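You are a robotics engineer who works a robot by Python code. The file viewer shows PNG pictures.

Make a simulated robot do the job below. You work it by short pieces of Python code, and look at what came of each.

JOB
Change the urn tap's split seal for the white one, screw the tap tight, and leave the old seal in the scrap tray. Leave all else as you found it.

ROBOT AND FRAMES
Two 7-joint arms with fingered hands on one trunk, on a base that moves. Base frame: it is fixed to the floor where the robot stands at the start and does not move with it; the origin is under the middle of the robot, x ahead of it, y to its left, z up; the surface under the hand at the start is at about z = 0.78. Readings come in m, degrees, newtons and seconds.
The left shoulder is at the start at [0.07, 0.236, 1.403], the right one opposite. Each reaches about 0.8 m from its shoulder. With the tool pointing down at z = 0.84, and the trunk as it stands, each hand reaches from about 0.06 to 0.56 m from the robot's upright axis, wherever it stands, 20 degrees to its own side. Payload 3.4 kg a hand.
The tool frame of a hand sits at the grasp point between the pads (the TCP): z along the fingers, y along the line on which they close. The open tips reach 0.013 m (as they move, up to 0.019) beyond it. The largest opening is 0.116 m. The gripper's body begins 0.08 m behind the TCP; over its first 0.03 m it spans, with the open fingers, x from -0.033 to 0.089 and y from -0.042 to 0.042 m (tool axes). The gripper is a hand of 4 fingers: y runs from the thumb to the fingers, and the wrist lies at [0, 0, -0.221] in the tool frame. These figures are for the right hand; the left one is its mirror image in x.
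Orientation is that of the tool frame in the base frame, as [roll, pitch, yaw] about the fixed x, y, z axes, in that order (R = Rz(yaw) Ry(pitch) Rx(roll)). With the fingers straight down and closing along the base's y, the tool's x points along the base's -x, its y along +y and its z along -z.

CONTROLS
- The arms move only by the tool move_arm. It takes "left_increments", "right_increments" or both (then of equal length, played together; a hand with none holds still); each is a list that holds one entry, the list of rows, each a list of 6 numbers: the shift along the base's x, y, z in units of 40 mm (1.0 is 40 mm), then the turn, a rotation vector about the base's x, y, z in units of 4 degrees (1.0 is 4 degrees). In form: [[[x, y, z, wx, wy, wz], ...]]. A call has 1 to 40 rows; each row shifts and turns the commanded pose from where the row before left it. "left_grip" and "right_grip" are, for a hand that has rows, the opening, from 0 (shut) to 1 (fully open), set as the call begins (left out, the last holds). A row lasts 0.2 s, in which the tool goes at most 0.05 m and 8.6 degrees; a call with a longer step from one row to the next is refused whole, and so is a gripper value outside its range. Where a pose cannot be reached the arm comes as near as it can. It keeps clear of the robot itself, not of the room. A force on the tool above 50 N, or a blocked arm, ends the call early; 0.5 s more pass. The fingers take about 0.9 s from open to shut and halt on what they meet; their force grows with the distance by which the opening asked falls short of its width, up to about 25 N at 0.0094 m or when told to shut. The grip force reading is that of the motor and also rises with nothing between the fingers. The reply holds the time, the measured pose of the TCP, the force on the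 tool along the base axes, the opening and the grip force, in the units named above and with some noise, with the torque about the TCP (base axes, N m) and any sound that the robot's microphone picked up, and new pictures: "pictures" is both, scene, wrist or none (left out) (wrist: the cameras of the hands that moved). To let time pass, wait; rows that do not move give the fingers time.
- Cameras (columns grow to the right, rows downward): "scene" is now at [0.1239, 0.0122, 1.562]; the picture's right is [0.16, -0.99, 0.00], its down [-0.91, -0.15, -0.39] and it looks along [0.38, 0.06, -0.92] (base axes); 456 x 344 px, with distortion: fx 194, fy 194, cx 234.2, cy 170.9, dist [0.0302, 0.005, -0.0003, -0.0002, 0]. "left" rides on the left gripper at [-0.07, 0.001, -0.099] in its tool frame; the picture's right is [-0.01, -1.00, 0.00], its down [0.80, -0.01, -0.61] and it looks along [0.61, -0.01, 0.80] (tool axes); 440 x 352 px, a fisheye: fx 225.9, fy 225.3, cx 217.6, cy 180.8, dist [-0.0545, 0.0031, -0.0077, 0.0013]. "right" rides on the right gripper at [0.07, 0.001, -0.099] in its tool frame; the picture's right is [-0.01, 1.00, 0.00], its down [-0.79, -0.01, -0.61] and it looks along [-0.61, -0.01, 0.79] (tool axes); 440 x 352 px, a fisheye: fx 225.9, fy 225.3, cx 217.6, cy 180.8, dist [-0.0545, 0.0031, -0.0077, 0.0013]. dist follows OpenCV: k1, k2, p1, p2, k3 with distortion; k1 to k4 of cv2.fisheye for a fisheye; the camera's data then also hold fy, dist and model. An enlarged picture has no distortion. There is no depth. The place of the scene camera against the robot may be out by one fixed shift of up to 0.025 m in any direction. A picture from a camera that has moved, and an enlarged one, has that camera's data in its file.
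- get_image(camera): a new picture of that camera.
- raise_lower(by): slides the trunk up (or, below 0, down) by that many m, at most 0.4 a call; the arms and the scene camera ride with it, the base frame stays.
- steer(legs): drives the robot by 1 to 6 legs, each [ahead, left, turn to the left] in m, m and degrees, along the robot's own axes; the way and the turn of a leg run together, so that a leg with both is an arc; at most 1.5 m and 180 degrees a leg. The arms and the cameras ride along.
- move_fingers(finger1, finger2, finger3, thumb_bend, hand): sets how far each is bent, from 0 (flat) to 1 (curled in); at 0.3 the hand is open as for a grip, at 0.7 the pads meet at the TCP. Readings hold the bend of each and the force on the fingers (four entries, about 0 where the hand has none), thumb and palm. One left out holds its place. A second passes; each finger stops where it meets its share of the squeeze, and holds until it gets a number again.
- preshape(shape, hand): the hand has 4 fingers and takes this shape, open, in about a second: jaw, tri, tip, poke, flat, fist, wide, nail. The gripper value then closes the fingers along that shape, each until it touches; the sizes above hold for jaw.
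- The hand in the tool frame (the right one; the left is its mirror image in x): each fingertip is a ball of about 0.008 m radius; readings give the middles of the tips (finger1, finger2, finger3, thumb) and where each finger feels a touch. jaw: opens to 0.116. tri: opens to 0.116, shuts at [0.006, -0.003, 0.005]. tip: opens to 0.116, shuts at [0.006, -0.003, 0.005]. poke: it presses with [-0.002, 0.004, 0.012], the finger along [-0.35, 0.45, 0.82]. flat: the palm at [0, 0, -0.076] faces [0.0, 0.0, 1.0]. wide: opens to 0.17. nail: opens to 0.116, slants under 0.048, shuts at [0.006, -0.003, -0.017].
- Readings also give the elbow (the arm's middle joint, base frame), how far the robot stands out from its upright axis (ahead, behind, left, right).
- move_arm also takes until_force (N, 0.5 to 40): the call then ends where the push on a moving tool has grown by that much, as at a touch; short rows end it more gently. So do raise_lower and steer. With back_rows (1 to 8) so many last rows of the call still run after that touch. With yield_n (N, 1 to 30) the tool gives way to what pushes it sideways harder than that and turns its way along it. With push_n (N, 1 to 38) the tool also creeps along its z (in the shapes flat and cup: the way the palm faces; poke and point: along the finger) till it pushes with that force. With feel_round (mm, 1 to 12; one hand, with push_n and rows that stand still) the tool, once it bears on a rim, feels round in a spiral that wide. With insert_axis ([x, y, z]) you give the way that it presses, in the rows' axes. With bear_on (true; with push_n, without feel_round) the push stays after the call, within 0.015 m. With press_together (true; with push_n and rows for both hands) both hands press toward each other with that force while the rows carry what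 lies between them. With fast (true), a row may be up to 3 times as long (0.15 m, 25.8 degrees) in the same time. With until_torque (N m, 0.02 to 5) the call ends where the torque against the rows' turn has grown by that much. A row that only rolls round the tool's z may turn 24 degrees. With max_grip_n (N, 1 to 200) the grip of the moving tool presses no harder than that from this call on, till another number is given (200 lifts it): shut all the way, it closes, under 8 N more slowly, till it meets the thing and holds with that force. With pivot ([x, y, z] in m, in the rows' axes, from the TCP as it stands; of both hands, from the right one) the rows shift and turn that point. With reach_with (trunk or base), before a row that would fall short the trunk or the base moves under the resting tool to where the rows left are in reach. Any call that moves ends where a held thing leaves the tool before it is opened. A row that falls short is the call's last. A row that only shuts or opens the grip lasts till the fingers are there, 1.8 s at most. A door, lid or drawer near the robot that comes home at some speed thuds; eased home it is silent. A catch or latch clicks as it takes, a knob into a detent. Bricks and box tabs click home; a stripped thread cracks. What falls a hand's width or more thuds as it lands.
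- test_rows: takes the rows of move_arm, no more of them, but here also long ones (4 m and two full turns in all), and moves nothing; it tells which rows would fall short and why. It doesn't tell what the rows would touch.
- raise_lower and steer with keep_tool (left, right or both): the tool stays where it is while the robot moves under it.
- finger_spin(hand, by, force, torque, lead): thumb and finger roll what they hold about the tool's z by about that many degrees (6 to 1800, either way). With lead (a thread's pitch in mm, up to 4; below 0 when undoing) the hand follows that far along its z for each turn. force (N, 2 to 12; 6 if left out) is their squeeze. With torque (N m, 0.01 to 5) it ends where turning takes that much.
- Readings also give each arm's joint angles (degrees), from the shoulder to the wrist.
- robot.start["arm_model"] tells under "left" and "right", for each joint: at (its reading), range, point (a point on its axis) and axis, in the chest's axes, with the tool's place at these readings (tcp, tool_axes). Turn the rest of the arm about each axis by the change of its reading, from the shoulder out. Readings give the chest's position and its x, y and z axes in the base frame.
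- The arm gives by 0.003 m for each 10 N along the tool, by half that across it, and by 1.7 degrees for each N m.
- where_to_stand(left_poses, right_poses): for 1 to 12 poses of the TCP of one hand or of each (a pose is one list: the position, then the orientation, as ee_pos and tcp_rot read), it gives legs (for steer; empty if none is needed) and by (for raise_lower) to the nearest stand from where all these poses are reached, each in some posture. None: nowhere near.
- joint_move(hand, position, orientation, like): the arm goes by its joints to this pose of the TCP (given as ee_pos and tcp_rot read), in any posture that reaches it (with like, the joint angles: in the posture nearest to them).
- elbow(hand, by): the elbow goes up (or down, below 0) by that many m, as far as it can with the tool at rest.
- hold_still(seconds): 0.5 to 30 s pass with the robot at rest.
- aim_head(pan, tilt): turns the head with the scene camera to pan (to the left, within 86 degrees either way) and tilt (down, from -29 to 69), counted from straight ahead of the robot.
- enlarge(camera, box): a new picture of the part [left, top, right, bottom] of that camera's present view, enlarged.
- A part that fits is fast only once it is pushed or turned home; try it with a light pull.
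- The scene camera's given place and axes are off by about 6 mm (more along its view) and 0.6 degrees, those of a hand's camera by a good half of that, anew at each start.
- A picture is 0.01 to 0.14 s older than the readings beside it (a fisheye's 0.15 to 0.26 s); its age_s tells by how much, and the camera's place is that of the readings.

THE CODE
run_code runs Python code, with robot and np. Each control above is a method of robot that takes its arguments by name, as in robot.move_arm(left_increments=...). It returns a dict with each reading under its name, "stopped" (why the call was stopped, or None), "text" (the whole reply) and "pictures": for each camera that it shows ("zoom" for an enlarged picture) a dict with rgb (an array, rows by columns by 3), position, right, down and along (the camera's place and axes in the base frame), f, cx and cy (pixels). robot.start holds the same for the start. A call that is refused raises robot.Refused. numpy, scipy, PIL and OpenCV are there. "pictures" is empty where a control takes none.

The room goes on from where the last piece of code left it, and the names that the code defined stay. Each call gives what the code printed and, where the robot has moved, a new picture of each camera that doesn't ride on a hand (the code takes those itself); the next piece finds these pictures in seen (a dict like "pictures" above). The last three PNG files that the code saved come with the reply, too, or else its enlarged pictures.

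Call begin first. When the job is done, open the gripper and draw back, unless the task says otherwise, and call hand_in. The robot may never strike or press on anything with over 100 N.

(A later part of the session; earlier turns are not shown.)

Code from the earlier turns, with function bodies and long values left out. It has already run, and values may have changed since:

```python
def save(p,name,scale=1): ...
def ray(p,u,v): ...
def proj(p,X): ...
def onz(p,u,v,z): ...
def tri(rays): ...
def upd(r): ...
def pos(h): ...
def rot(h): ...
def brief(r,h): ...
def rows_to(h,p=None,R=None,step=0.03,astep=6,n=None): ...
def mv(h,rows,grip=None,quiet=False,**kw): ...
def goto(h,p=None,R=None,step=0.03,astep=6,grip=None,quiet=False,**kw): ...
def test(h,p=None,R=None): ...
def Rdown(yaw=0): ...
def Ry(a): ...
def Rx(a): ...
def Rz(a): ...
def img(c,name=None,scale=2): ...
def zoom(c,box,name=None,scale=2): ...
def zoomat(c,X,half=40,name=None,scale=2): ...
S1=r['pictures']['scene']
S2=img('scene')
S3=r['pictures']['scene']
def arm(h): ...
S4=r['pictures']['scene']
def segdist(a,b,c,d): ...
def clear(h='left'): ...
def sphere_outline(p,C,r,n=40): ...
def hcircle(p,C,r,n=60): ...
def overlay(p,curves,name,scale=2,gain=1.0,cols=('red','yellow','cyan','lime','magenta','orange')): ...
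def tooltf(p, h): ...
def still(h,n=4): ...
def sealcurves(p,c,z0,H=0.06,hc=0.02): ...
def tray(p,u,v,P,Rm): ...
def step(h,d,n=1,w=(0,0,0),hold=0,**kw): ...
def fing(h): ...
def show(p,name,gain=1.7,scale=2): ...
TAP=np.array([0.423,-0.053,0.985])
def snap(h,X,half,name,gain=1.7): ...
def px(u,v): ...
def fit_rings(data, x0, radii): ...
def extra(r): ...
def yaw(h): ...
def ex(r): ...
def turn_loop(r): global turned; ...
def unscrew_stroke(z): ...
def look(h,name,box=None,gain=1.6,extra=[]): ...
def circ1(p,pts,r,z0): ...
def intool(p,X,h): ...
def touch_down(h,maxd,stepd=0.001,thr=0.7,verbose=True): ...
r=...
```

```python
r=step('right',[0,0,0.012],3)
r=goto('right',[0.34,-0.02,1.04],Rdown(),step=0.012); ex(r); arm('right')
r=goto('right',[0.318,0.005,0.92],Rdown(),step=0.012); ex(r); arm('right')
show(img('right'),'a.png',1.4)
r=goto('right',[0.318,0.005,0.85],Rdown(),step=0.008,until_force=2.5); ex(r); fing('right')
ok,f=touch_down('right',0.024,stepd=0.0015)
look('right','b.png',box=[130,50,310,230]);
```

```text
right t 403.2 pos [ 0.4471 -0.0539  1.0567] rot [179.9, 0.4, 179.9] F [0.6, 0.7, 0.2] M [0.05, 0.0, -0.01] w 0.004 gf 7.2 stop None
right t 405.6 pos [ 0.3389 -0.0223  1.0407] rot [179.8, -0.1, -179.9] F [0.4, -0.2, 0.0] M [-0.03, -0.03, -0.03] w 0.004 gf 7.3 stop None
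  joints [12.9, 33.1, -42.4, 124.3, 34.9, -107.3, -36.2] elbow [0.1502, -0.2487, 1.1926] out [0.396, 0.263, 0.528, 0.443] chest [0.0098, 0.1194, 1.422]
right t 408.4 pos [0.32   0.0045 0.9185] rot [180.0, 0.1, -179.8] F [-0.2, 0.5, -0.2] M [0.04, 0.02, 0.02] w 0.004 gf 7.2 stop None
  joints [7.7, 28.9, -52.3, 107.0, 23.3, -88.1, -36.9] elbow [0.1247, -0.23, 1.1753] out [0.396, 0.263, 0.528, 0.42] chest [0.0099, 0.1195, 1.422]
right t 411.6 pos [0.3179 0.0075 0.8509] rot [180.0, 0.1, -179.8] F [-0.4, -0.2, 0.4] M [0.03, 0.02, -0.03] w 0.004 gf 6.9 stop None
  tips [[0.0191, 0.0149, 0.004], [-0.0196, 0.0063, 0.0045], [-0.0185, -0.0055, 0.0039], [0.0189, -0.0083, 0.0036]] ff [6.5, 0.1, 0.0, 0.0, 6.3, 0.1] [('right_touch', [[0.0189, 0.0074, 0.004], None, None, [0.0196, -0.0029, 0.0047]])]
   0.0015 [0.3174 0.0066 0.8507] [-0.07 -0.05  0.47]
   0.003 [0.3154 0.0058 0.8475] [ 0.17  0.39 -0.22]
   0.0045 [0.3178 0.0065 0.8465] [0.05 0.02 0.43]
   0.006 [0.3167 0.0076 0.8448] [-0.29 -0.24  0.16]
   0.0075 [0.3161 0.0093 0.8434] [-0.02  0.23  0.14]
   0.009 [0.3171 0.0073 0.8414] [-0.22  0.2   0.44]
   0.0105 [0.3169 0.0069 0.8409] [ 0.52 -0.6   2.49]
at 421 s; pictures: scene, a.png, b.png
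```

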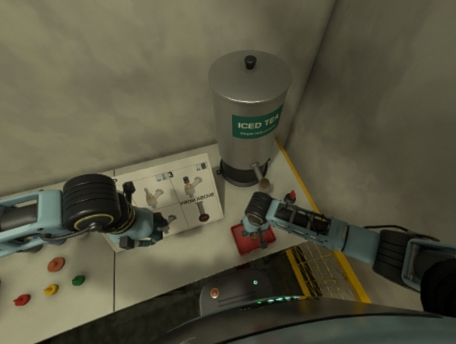

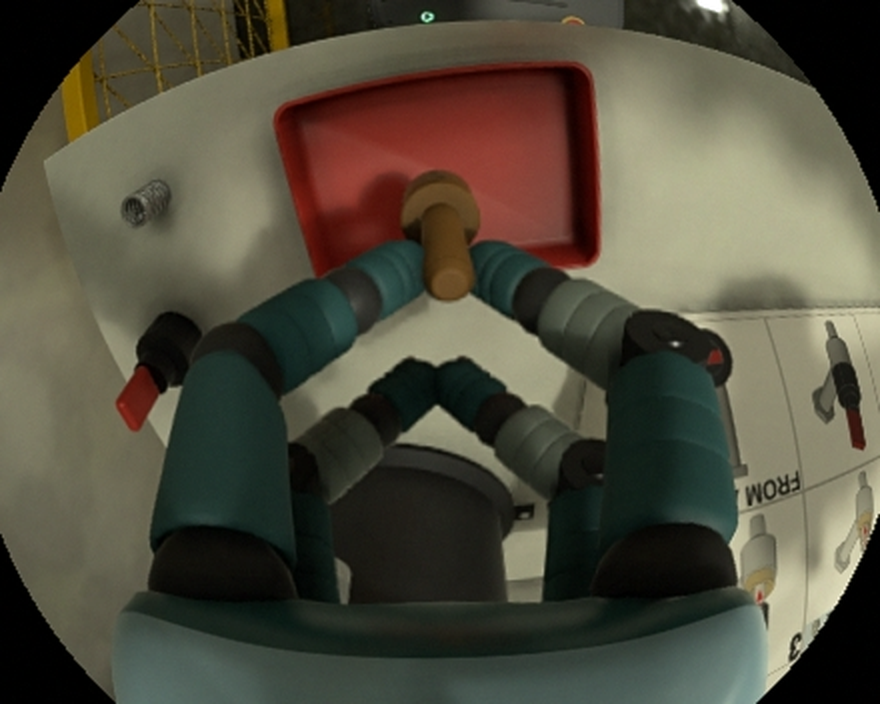

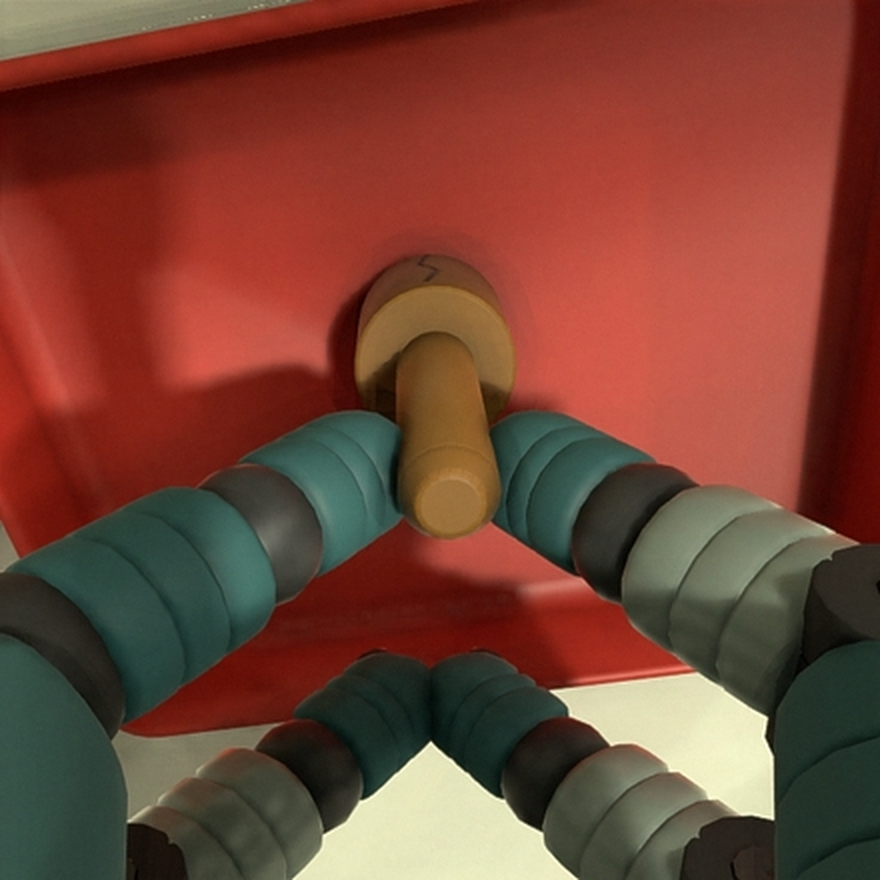

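```python
r=step('right',[0,0,0.0005],1,hold=1)
r=mv('right',[[0]*6]*6,grip=0.34); ex(r)
r=step('right',[0,0,0.04],6)
look('right','a.png',box=[130,30,310,210]);
r=goto('right',[0.33,-0.06,1.0],Rdown(),step=0.015); ex(r)
r=goto('right',[0.37,-0.17,1.02],Rz(45)*Ry(-15)*Rdown(),step=0.015); ex(r); arm('right')
fing('left'); brief(r,'left')
look('left','b.png');
w=robot.where_to_stand(left_poses=[[0.4085,-0.053,1.06,180,0,180],[0.4085,-0.053,0.997,180,0,180]]); print(w['text'])
test('left',[0.4085,-0.053,1.06],Rdown())
```

```text
right t 421.1 pos [0.3168 0.0068 0.841 ] rot [180.0, 0.0, -179.8] F [0.0, -0.7, 2.5] M [0.03, 0.01, -0.03] w 0.0022 gf 6.9 stop None
right t 423.2 pos [0.3162 0.0075 0.8397] rot [180.0, 0.1, -179.8] F [0.0, 0.1, 0.3] M [0.0, 0.0, 0.0] w 0.0393 gf 0.0 stop None
right t 424.9 pos [0.3163 0.007  0.8795] rot [180.0, 0.1, -179.8] F [0.9, 0.3, -0.6] M [-0.01, 0.03, 0.03] w 0.0393 gf 0.0 stop None
right t 427.4 pos [ 0.328  -0.0585  1.0022] rot [180.0, 0.1, -179.8] F [-0.2, 0.6, 0.4] M [0.01, 0.01, 0.0] w 0.0393 gf 0.0 stop None
right t 430.4 pos [ 0.3747 -0.1688  1.0186] rot [-179.7, 14.7, -135.3] F [-0.1, 0.0, -0.6] M [0.01, 0.0, -0.01] w 0.0393 gf 0.0 stop None
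  joints [-0.4, 73.6, -30.9, 122.2, 59.0, -59.5, -94.1] elbow [0.0989, -0.3767, 1.3297] out [0.426, 0.263, 0.527, 0.568] chest [0.0095, 0.1183, 1.4218]
  tips [[-0.0183, 0.0127, 0.0043], [0.019, 0.0061, 0.0035], [0.0182, -0.0059, 0.0033], [-0.0189, -0.0102, 0.004]] ff [6.2, 0.1, 0.0, 0.0, 6.2, 0.0] [('left_touch', [[-0.0191, 0.0076, 0.0044], None, None, [-0.0193, -0.0039, 0.0043]])]
left t 430.4 pos [0.3089 0.2988 1.0695] rot [179.8, 0.0, 180.0] F [0.1, -0.6, -0.6] M [0.02, -0.02, -0.01] w 0.0037 gf 6.7 stop None
legs: [[0.075, -0.075, 0.0]]
by: 0.0
every row is in reach
left fingertips at the last pose, as now bent (base frame): [[0.428, -0.04, 1.056], [0.39, -0.047, 1.056], [0.39, -0.059, 1.056], [0.428, -0.063, 1.056]]
at 430 s; pictures: scene, a.png, b.png
```

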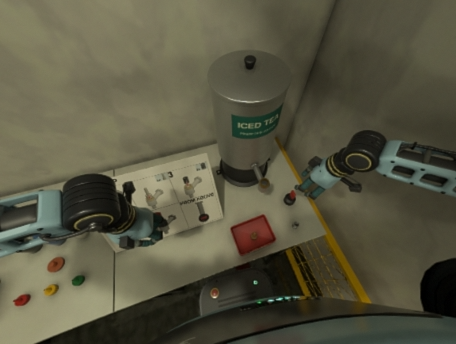

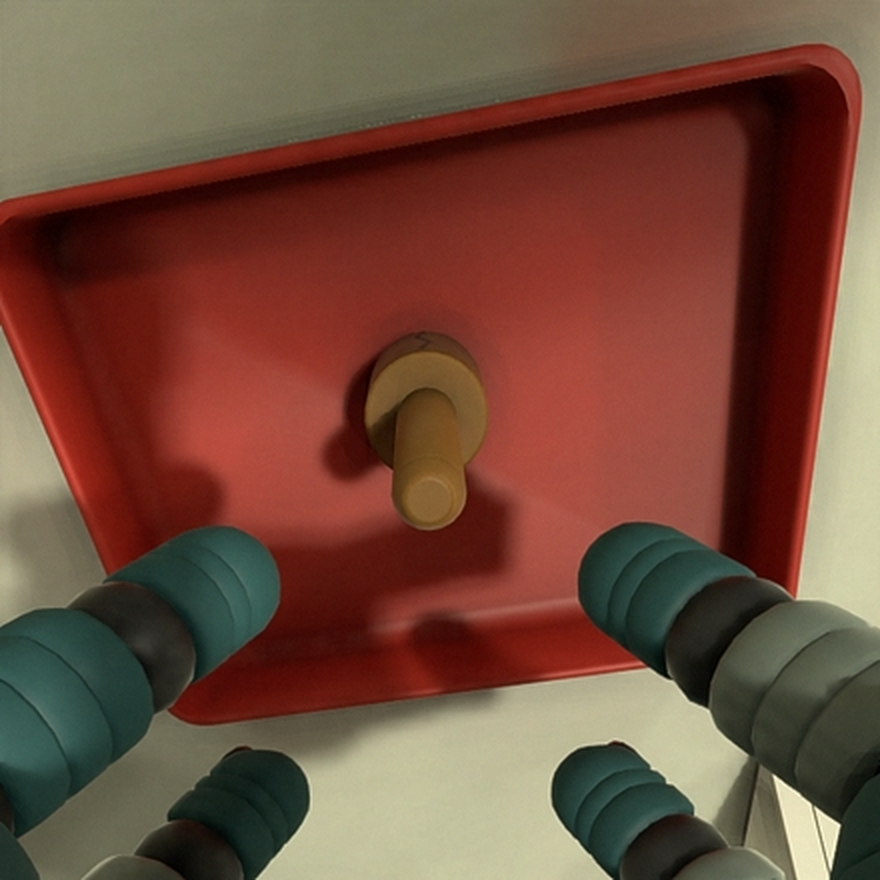

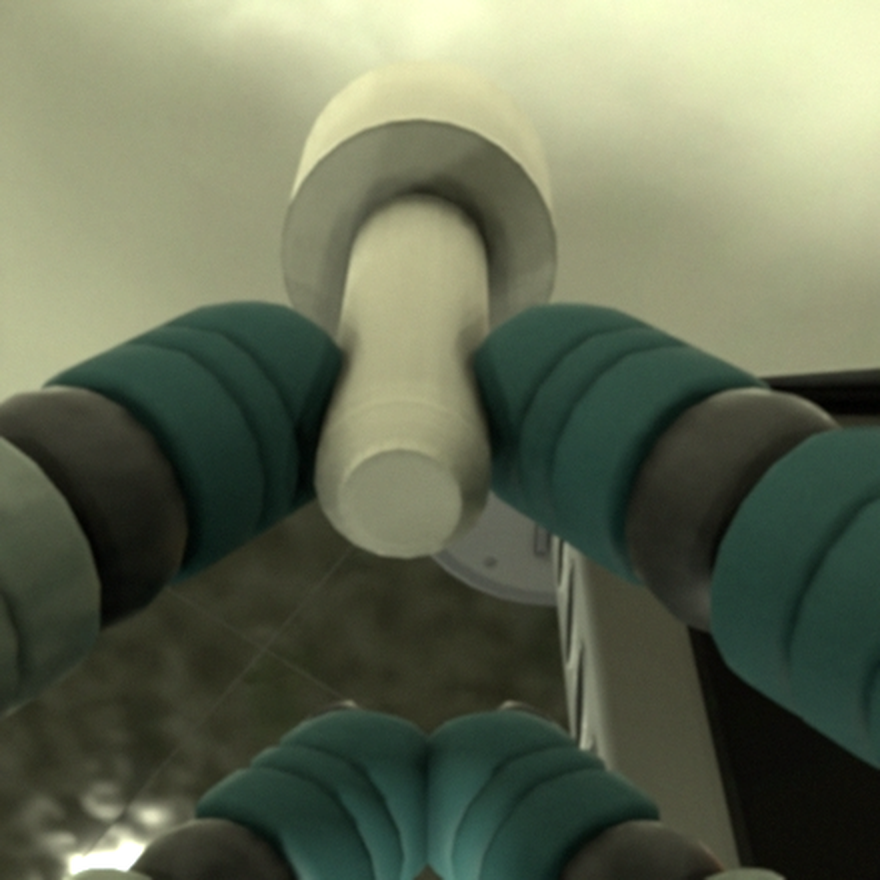

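```python
r=upd(robot.elbow(hand='right',by=-0.12)); brief(r,'right'); arm('right')
S5=img('scene','a.png')
def flat(p,pts):
    ds=[ray(p,*uv)[1][:2] for uv in pts]; d=np.mean([x/np.linalg.norm(x) for x in ds],0); print([round(np.degrees(np.arctan2(x[1],x[0])),2) for x in ds])
    return np.r_[p['position'][:2],0],np.r_[d/np.linalg.norm(d),0]
rs=[flat(S1,[(386,2),(356,90),(329,172)]),flat(S2,[(370,0),(359,22)]),flat(S3,[(395,2),(365,52)]),flat(S4,[(5,41),(75,136),(118,195)])]
print(tri(rs))
Z=zoom('scene',[260,0,456,200],'b.png')
```

```text
right t 431.8 pos [ 0.3734 -0.1685  1.0184] rot [-179.9, 14.7, -135.3] F [0.0, 0.1, -0.3] M [-0.01, -0.01, 0.0] w 0.0393 gf 0.1 stop None
  joints [-17.1, 40.3, -0.1, 122.1, 44.6, -84.3, -114.6] elbow [0.0412, -0.2941, 1.2146] out [0.426, 0.263, 0.528, 0.487] chest [0.0089, 0.1181, 1.4212]
[np.float64(-29.97), np.float64(-30.33), np.float64(-30.78)]
[np.float64(-28.91), np.float64(-28.96)]
[np.float64(-33.49), np.float64(-33.57)]
[np.float64(-26.16), np.float64(-26.14), np.float64(-26.46)]
(array([ 0.7754, -0.3506,  0.    ]), [0.0037351469545494065, 0.002791087175507301, 0.003141589942242784, 0.0033973028351018675])
at 432 s; pictures: scene, a.png, b.png
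```

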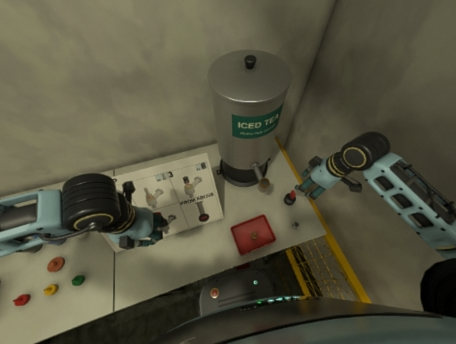

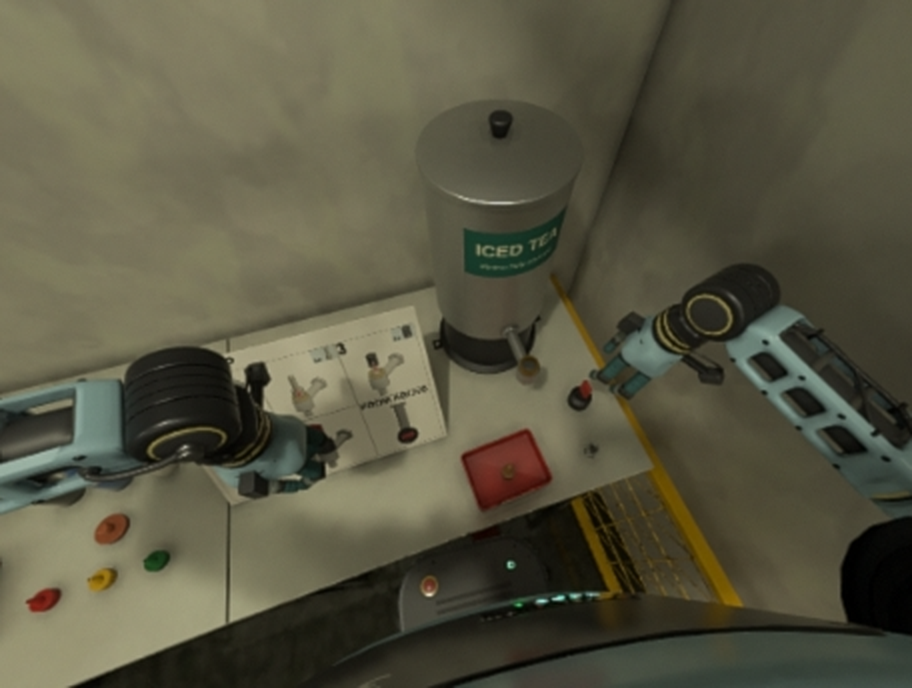

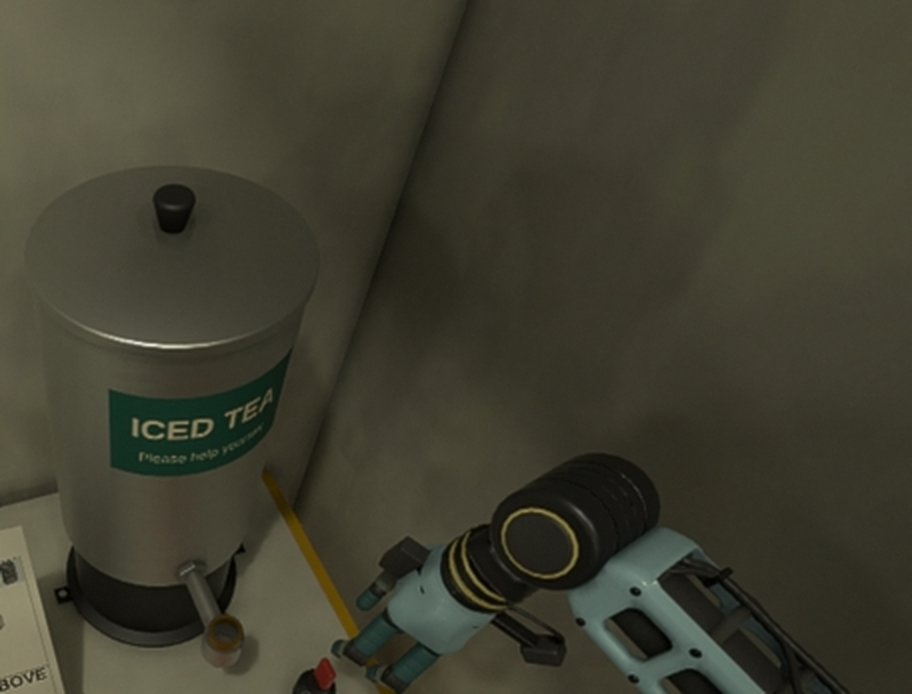

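```python
Zw=zoom('scene',[270,225,380,310]); show(Zw,'a.png',2.5)
overlay(Zw,[[proj(Zw,[x,y0+0.1*(x-0.1),0]) for x in np.linspace(-0.1,0.4,20)] for y0 in (-0.40,-0.45,-0.50,-0.55)],'a.png',2,2.5)
```

```text
at 432 s; pictures: a.png
```

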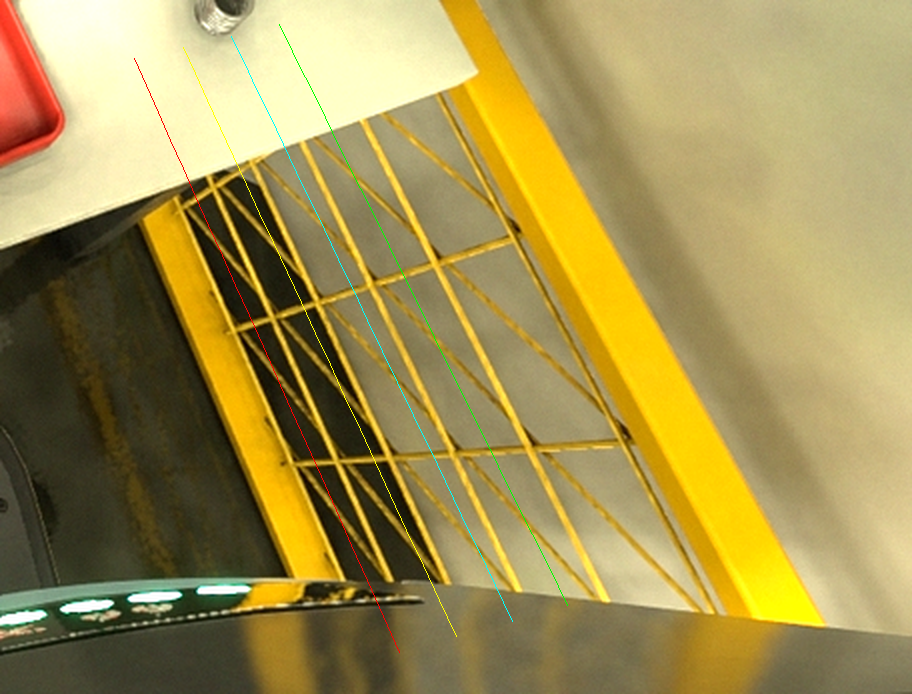

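```python
r=mv('right',[[0]*6]*5,grip=0.8); arm('right')
E0=snap('right',[0.4275,-0.053,0.975],30,'c.png')
test('left',[0.4085,-0.053,0.995],Rdown())
r=upd(robot.raise_lower(by=-0.04)); brief(r,'left'); brief(r,'right')
r=goto('left',[0.34,0.15,1.08],Rdown(),step=0.015); ex(r); arm('left')
r=goto('left',[0.385,-0.03,1.08],Rdown(),step=0.012); ex(r); arm('left'); fing('left')
show(img('right'),'a.png',1.4)
look('left','b.png',box=[140,40,295,195],gain=1.2);
```

```text
right t 433.4 pos [ 0.3752 -0.1691  1.0195] rot [-179.8, 14.7, -135.3] F [-0.1, 0.2, -0.4] M [0.0, -0.03, 0.01] w 0.0935 gf 0.0 stop None
  joints [-17.0, 40.3, -0.2, 122.2, 44.5, -84.5, -114.5] elbow [0.041, -0.2935, 1.2181] out [0.434, 0.263, 0.527, 0.487] chest [0.009, 0.1178, 1.4211]
left hand would fall short: row 13 (row 13: the arm would meet the robot's body; short by 0.014 m and 0.0 degrees; the last pose is in reach with the trunk moved by -0.1 m; with reach_with the robot looks for a place from which the rows are in reach)
left fingertips at the last pose, as now bent (base frame): [[0.428, -0.04, 0.991], [0.39, -0.047, 0.991], [0.39, -0.059, 0.991], [0.428, -0.063, 0.991]]
left t 434.6 pos [0.3081 0.2985 1.0309] rot [179.9, 0.0, 180.0] F [1.1, 0.6, -0.7] M [0.01, 0.06, 0.03] w 0.0037 gf 7.0 stop None
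right t 434.6 pos [ 0.3744 -0.1685  0.9788] rot [-179.8, 14.7, -135.2] F [-0.7, 0.2, -0.1] M [-0.02, -0.01, 0.0] w 0.0935 gf 0.1 stop None
left t 438.1 pos [0.3404 0.1525 1.0765] rot [-179.8, 0.1, -179.9] F [-0.1, -0.2, 0.5] M [0.0, 0.0, 0.0] w 0.0038 gf 7.0 stop None
  joints [70.4, 28.7, -88.4, 120.6, -109.0, 91.8, 1.8] elbow [0.3196, 0.4583, 1.2978] out [0.434, 0.263, 0.397, 0.485] chest [0.0096, 0.1171, 1.382]
left t 441.9 pos [ 0.3849 -0.0342  1.0815] rot [179.8, -0.3, -179.9] F [0.3, -0.1, -0.2] M [-0.01, -0.01, -0.03] w 0.0038 gf 7.2 stop None
  joints [73.4, -11.9, -87.7, 73.1, -107.0, 90.8, -5.1] elbow [0.3312, 0.269, 1.3103] out [0.475, 0.263, 0.296, 0.486] chest [0.0103, 0.1154, 1.3827]
  tips [[-0.0183, 0.0127, 0.0043], [0.019, 0.0061, 0.0035], [0.0182, -0.0059, 0.0033], [-0.0189, -0.0102, 0.004]] ff [6.1, 0.1, 0.0, 0.0, 6.1, 0.0] [('left_touch', [[-0.0196, 0.0066, 0.0032], None, None, [-0.0193, -0.004, 0.004]])]
at 442 s; pictures: scene, c.png, a.png, b.png
```

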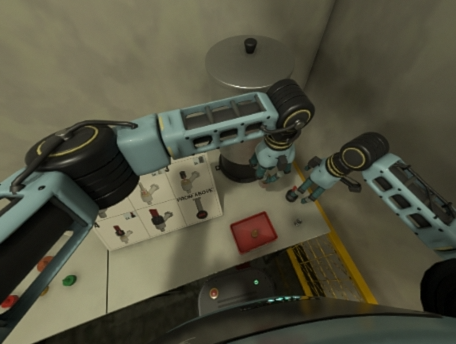

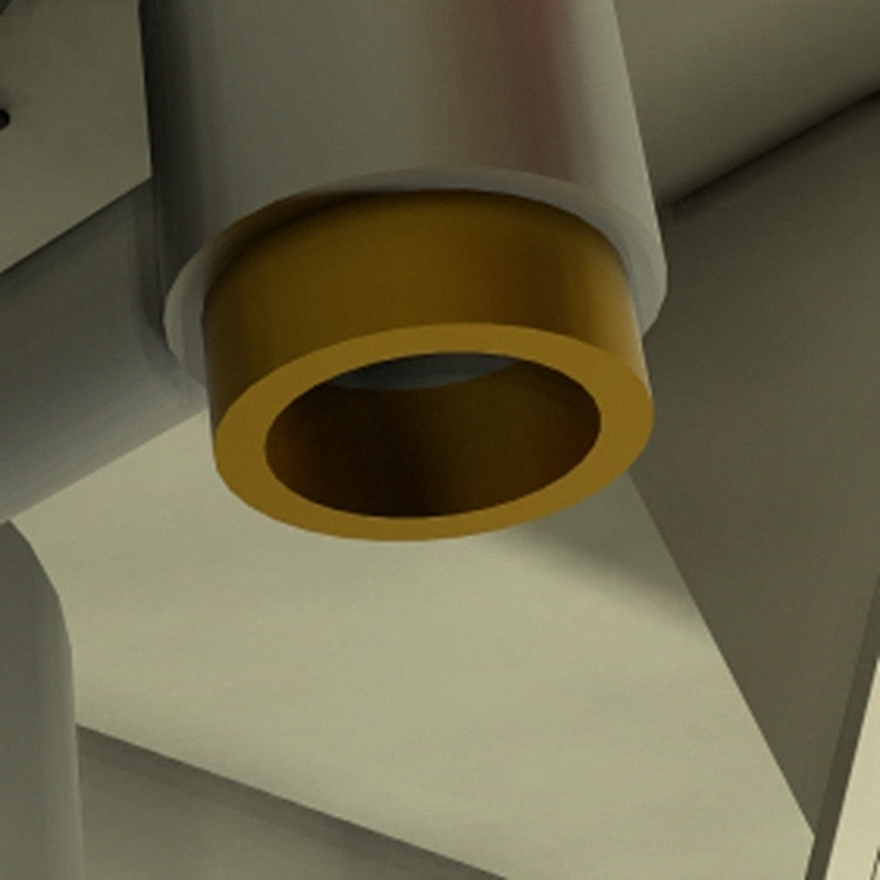

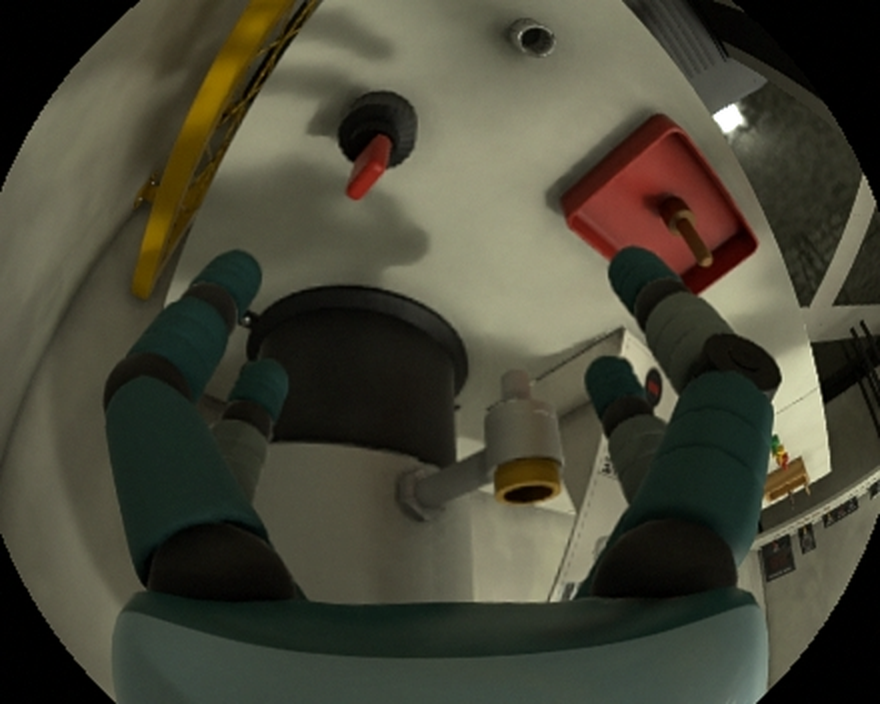

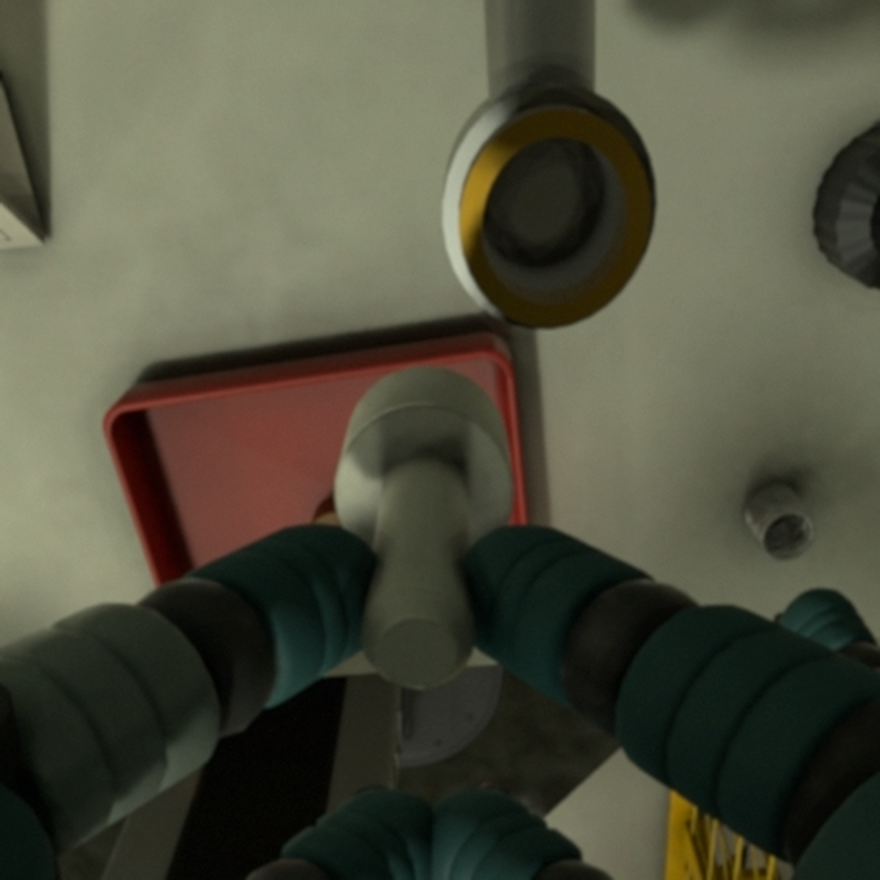

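```python
rows=rows_to('left',[0.4085,-0.053,1.06],Rdown())+[[0,0,-0.25,0,0,0]]*7
print(robot.test_rows(left_increments=[rows])['text'])
r=upd(robot.raise_lower(by=-0.05,keep_tool='both')); brief(r,'left'); brief(r,'right'); arm('left'); arm('right'); ex(r)
rows=rows_to('left',[0.4085,-0.053,1.06],Rdown())+[[0,0,-0.25,0,0,0]]*7
print(robot.test_rows(left_increments=[rows])['text'])
```

```text
every row is in reach
left fingertips at the last pose, as now bent (base frame): [[0.428, -0.037, 0.987], [0.39, -0.044, 0.987], [0.39, -0.056, 0.987], [0.428, -0.06, 0.987]]
left t 443.3 pos [ 0.3859 -0.0322  1.0828] rot [179.8, -0.2, -179.9] F [-1.6, 0.7, -0.4] M [0.01, 0.02, -0.01] w 0.0038 gf 7.2 stop None
right t 443.3 pos [ 0.3747 -0.168   0.9785] rot [-179.8, 14.7, -135.3] F [0.3, -0.3, -0.2] M [0.0, -0.02, 0.0] w 0.0935 gf 0.0 stop None
  joints [78.2, -11.8, -83.4, 75.1, -103.5, 95.7, -4.0] elbow [0.3353, 0.2678, 1.2841] out [0.476, 0.263, 0.296, 0.496] chest [0.0105, 0.1168, 1.3329]
  joints [-15.2, 41.7, 4.0, 128.5, 48.6, -92.4, -111.4] elbow [0.0486, -0.3022, 1.1287] out [0.476, 0.263, 0.296, 0.496] chest [0.0105, 0.1168, 1.3329]
every row is in reach
left fingertips at the last pose, as now bent (base frame): [[0.428, -0.041, 0.985], [0.39, -0.048, 0.985], [0.39, -0.06, 0.985], [0.428, -0.064, 0.985]]
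at 443 s; pictures: scene
```

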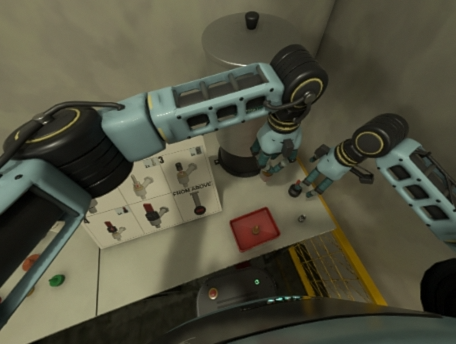

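```python
r=goto('left',[0.4085,-0.054,1.065],Rdown(),step=0.006,until_force=3); ex(r); arm('left')
r=step('left',[0,0,-0.021],6,hold=2,until_force=3); ex(r)
F1=look('left','a.png',box=[160,60,275,175],gain=1.3)
G1=snap('right',[0.4275,-0.053,0.987],30,'b.png',1.5)
```

```text
left t 445.3 pos [ 0.4088 -0.0549  1.0641] rot [179.7, 0.0, -179.9] F [0.4, -0.9, -1.0] M [0.0, -0.02, 0.01] w 0.0038 gf 7.2 stop None
  joints [77.8, -18.4, -84.9, 61.6, -104.6, 92.4, -10.4] elbow [0.3197, 0.2402, 1.2831] out [0.498, 0.263, 0.3, 0.496] chest [0.0106, 0.1165, 1.3329]
left t 447.0 pos [ 0.4084 -0.0544  1.0442] rot [179.8, 0.1, -179.9] F [0.4, 0.2, -0.9] M [0.04, 0.0, -0.01] w 0.0038 gf 7.4 stop None
at 447 s; pictures: scene, a.png, b.png
```

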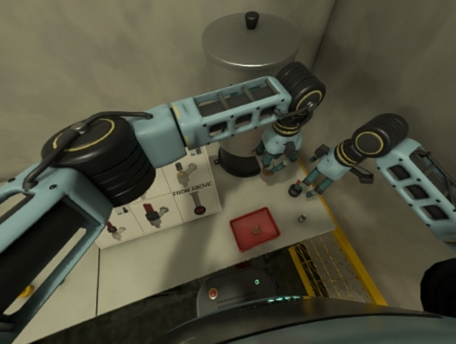

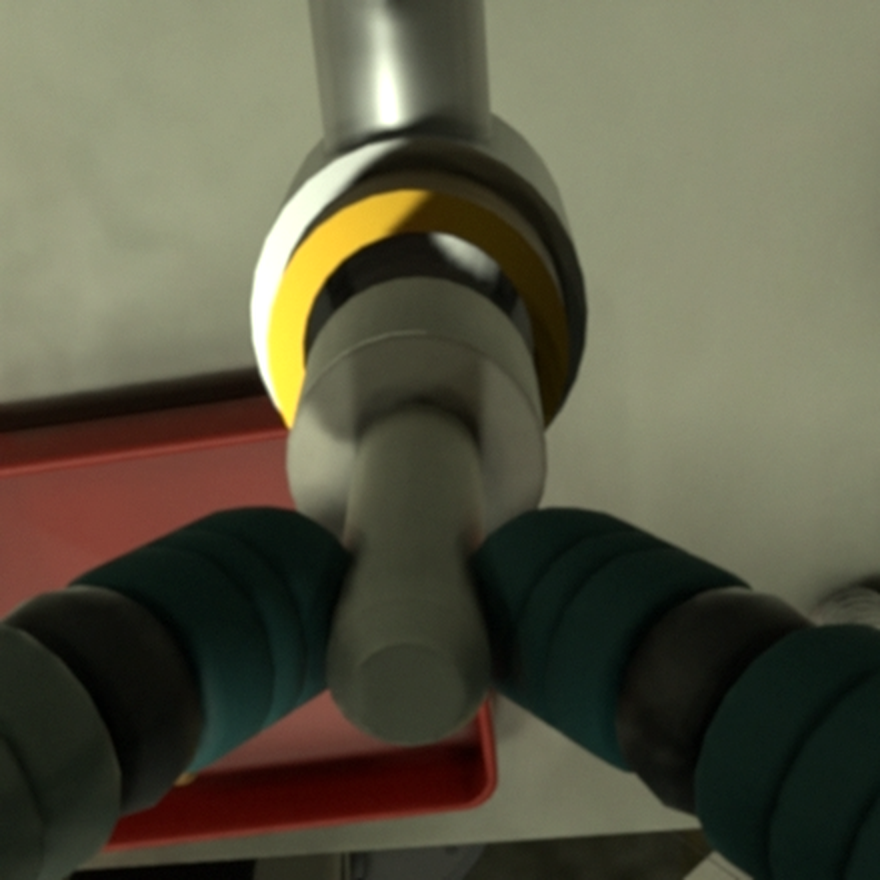

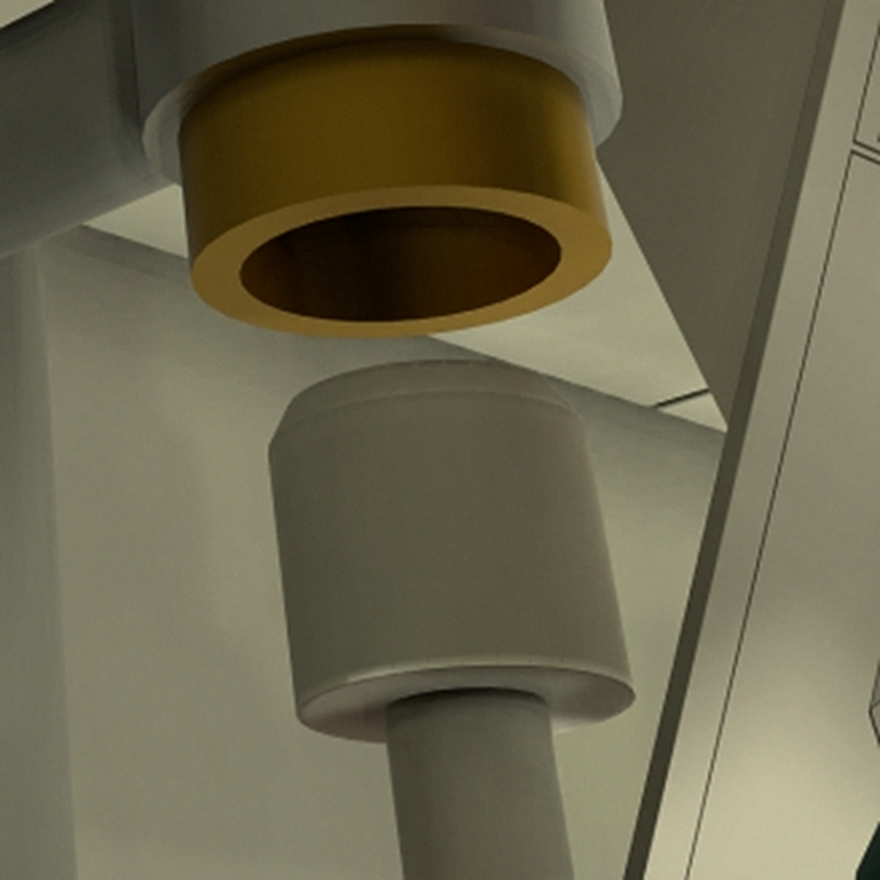

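```python
def side_offset(p,neck_uv,pts):
    N=onz(p,*px(*neck_uv),0.9745)
    h=N-p['position']; h[2]=0; h/=np.linalg.norm(h); lat=np.array([-h[1],h[0],0])
    out=[]
    for uv in pts:
        o,d=ray(p,*px(*uv)); t=((N-o)@h)/(d@h); X=o+t*d
        out.append((round(float((X-N)@lat)*1000,2),round(float(X[2]-N[2])*1000,1)))
    print('neck',N,'lat dir',lat,'(lateral mm, height mm):',out)
side_offset(G1,(401,263),[(428,440),(467,705),(488,875),(269,455),(587,425)])
side_offset(F1,(418,348),[(420,390),(416,458)])
```

```text
neck [ 0.4288 -0.0483  0.9745] lat dir [-0.8342  0.5515  0.    ] (lateral mm, height mm): [(0.22, 14.7), (0.42, 34.6), (0.25, 46.2), (-12.67, 15.1), (12.88, 14.4)]
neck [ 0.4283 -0.0516  0.9745] lat dir [-0.0608 -0.9981  0.    ] (lateral mm, height mm): [(0.46, 14.7), (0.41, 34.6)]
at 447 s; pictures: none, as the robot has not moved
```

```python
r=step('left',[0.0,0.0003,-0.009],5,hold=3,until_force=2); ex(r); print(r.get('left_mean force'))
G2=snap('right',[0.4275,-0.053,0.987],30,'a.png',1.5)
ok,f=touch_down('left',0.009,stepd=0.0015,thr=1.0)
G3=snap('right',[0.4275,-0.053,0.987],30,'b.png',1.5)
if not ok:
    r=step('left',[0,0,-0.02],10,hold=3,until_force=2); ex(r); print(r.get('left_mean force'))
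    if not r['stopped']: ok,f=touch_down('left',0.016,stepd=0.001,thr=1.2)
fing('left'); arm('left')
G4=snap('right',[0.4275,-0.053,0.987],30,'c.png',1.5)
```

```text
left t 448.8 pos [ 0.408  -0.0554  1.0339] rot [179.8, 0.1, -179.9] F [-0.6, -1.1, -0.5] M [0.0, 0.03, 0.0] w 0.0038 gf 6.9 stop None
[-0.03, 0.16, -0.53]
   0.0015 [ 0.4067 -0.0551  1.0327] [ 0.24  0.19 -0.25]
   0.003 [ 0.4083 -0.0562  1.0324] [-0.17 -0.34  0.01]
   0.0045 [ 0.4084 -0.054   1.0302] [-0.19 -0.34  0.35]
   0.006 [ 0.409  -0.0548  1.0287] [-0.33  0.02  0.16]
   0.0075 [ 0.4072 -0.0567  1.0263] [ 0.13 -0.08  0.08]
   0.009 [ 0.4084 -0.0554  1.0267] [ 0.25  0.02 -0.12]
left t 459.1 pos [ 0.408  -0.0528  1.0058] rot [179.8, 0.1, -179.9] F [0.3, -0.3, -0.5] M [0.01, -0.02, -0.01] w 0.0038 gf 6.5 stop None
[-0.26, -0.24, 0.14]
   0.001 [ 0.4098 -0.0536  1.0036] [-0.26  0.37  0.1 ]
   0.002 [ 0.4094 -0.0531  1.0043] [-0.47  0.13  0.13]
   0.003 [ 0.4097 -0.0543  1.0027] [-0.16  0.49 -0.08]
   0.004 [ 0.4095 -0.0547  1.0022] [-0.17  0.01 -0.24]
   0.005 [ 0.4082 -0.0542  1.0008] [-0.28  0.63 -0.34]
   0.006 [ 0.4088 -0.0543  0.9994] [-0.24  0.61 -0.31]
   0.007 [ 0.4081 -0.054   0.9986] [-0.16  0.74 -0.16]
   0.008 [ 0.408  -0.0545  0.9974] [-0.36  0.65 -0.12]
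   0.009 [ 0.4097 -0.0541  0.9965] [-0.01  0.71  0.  ]
   0.01 [ 0.4093 -0.0546  0.9962] [0.12 0.95 1.39]
  tips [[-0.0183, 0.0127, 0.0043], [0.019, 0.0061, 0.0035], [0.0182, -0.0059, 0.0033], [-0.0189, -0.0102, 0.004]] ff [6.9, 0.0, 0.0, 0.0, 6.5, 0.0] [('left_touch', [[-0.0183, 0.0068, 0.0032], None, None, [-0.0189, -0.0039, 0.0041]])]
  joints [71.6, -19.4, -90.9, 56.8, -107.8, 85.0, -12.5] elbow [0.3147, 0.2332, 1.2547] out [0.498, 0.263, 0.301, 0.496] chest [0.0103, 0.1169, 1.3329]
at 471 s; pictures: scene, a.png, b.png, c.png
```

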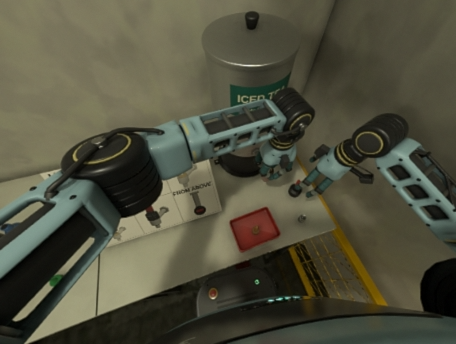

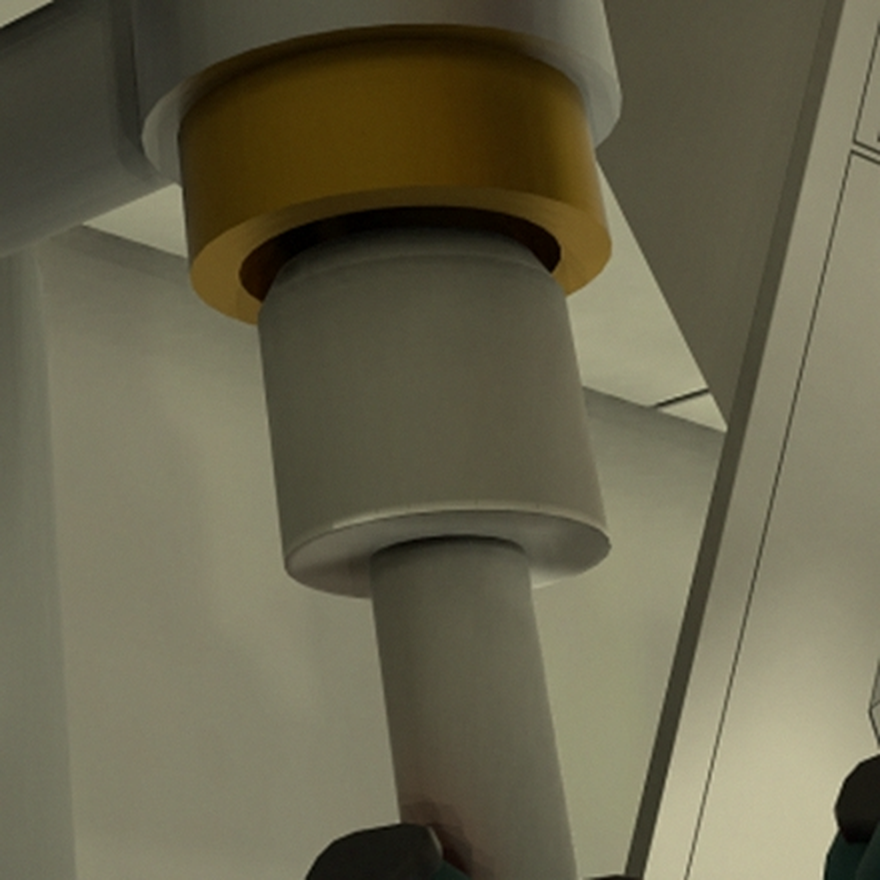

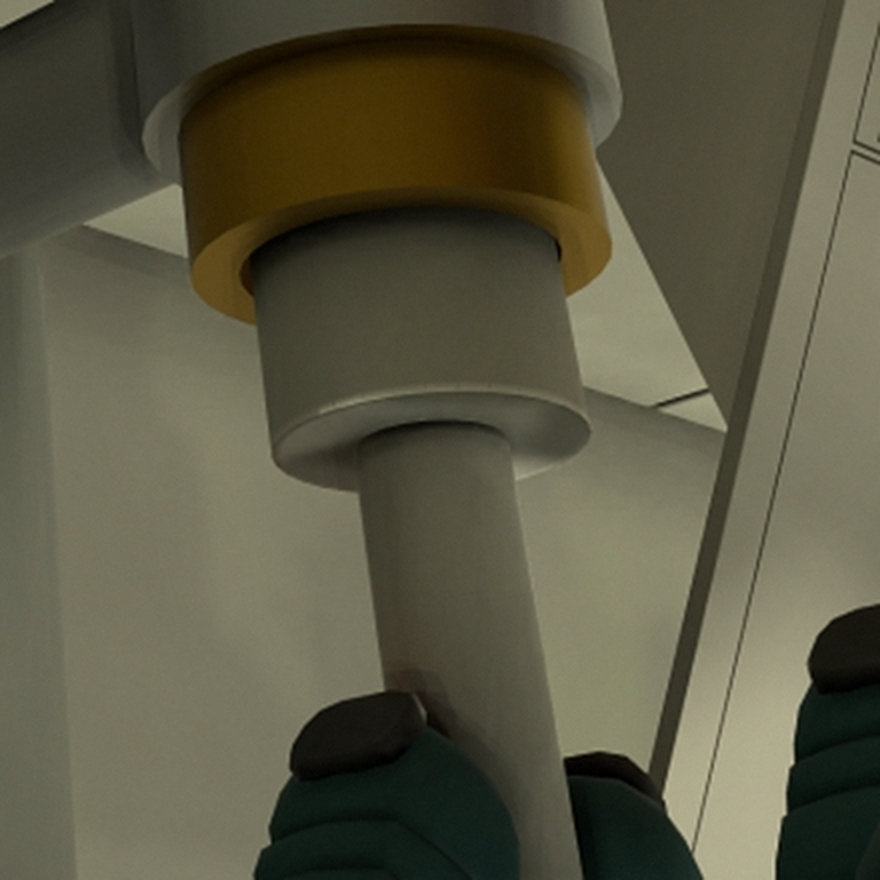

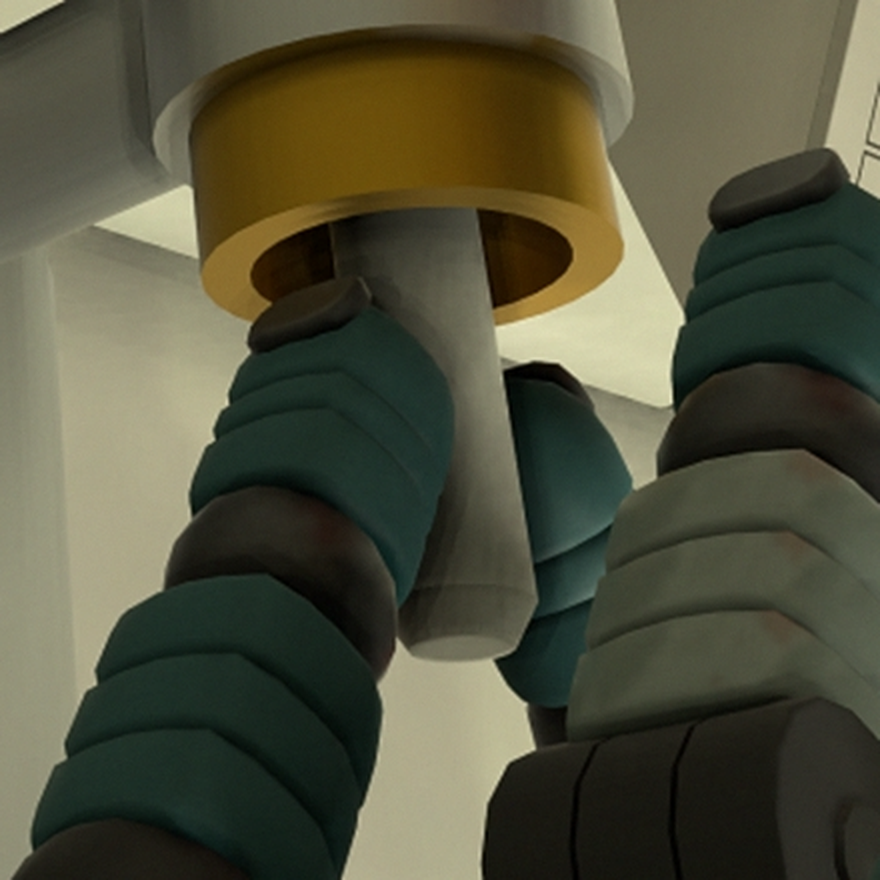

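```python
r=step('left',[0,0.0003,-0.0008],1,hold=4); print(r['left_mean force'])
r=step('left',[0,0,0.001],1,hold=2)
r=mv('left',[[0]*6]*6,grip=0.3); ex(r)
r=step('left',[0,0,0.05],8,until_force=3); ex(r)
F2=look('left','a.png',box=[160,60,275,175],gain=1.3)
G5=snap('right',[0.4275,-0.053,0.987],30,'b.png',1.5)
r=goto('left',[0.36,0.05,1.07],Rdown(),step=0.012); ex(r)
r=goto('left',[0.33,0.25,1.03],Rdown(),step=0.02); ex(r); arm('left')
```

```text
left t 472.2 pos [ 0.41   -0.0537  0.9958] rot [179.8, 0.2, 180.0] F [-0.2, 0.9, 3.0] M [-0.01, -0.07, 0.01] w 0.0037 gf 7.6 stop None
[0.33, 0.72, 4.12]
left t 472.9 pos [ 0.4104 -0.0538  0.9959] rot [179.8, 0.1, 180.0] F [-0.4, 0.3, 2.3] M [0.0, -0.09, 0.01] w 0.0037 gf 7.3 stop None
left t 475.1 pos [ 0.4081 -0.0553  0.995 ] rot [179.8, 0.0, 180.0] F [0.3, 0.1, 1.5] M [-0.01, -0.01, 0.03] w 0.0347 gf 0.0 stop None
left t 477.7 pos [ 0.4088 -0.0551  1.0455] rot [179.8, 0.0, 180.0] F [0.0, -0.3, -0.2] M [-0.02, 0.04, 0.0] w 0.0347 gf 0.1 stop None
left t 480.4 pos [0.3587 0.0516 1.0687] rot [-179.9, 0.2, 180.0] F [0.4, -0.9, -0.6] M [0.03, 0.04, -0.01] w 0.0347 gf 0.1 stop None
left t 483.2 pos [0.33   0.2482 1.0309] rot [-180.0, -0.2, 179.9] F [-0.5, 0.4, -0.2] M [0.02, 0.01, 0.03] w 0.0347 gf 0.0 stop None
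  joints [70.2, 50.7, -87.6, 133.2, -107.8, 89.1, -7.3] elbow [0.2632, 0.5476, 1.2651] out [0.434, 0.263, 0.491, 0.495] chest [0.01, 0.1189, 1.3311]
at 483 s; pictures: scene, a.png, b.png
```

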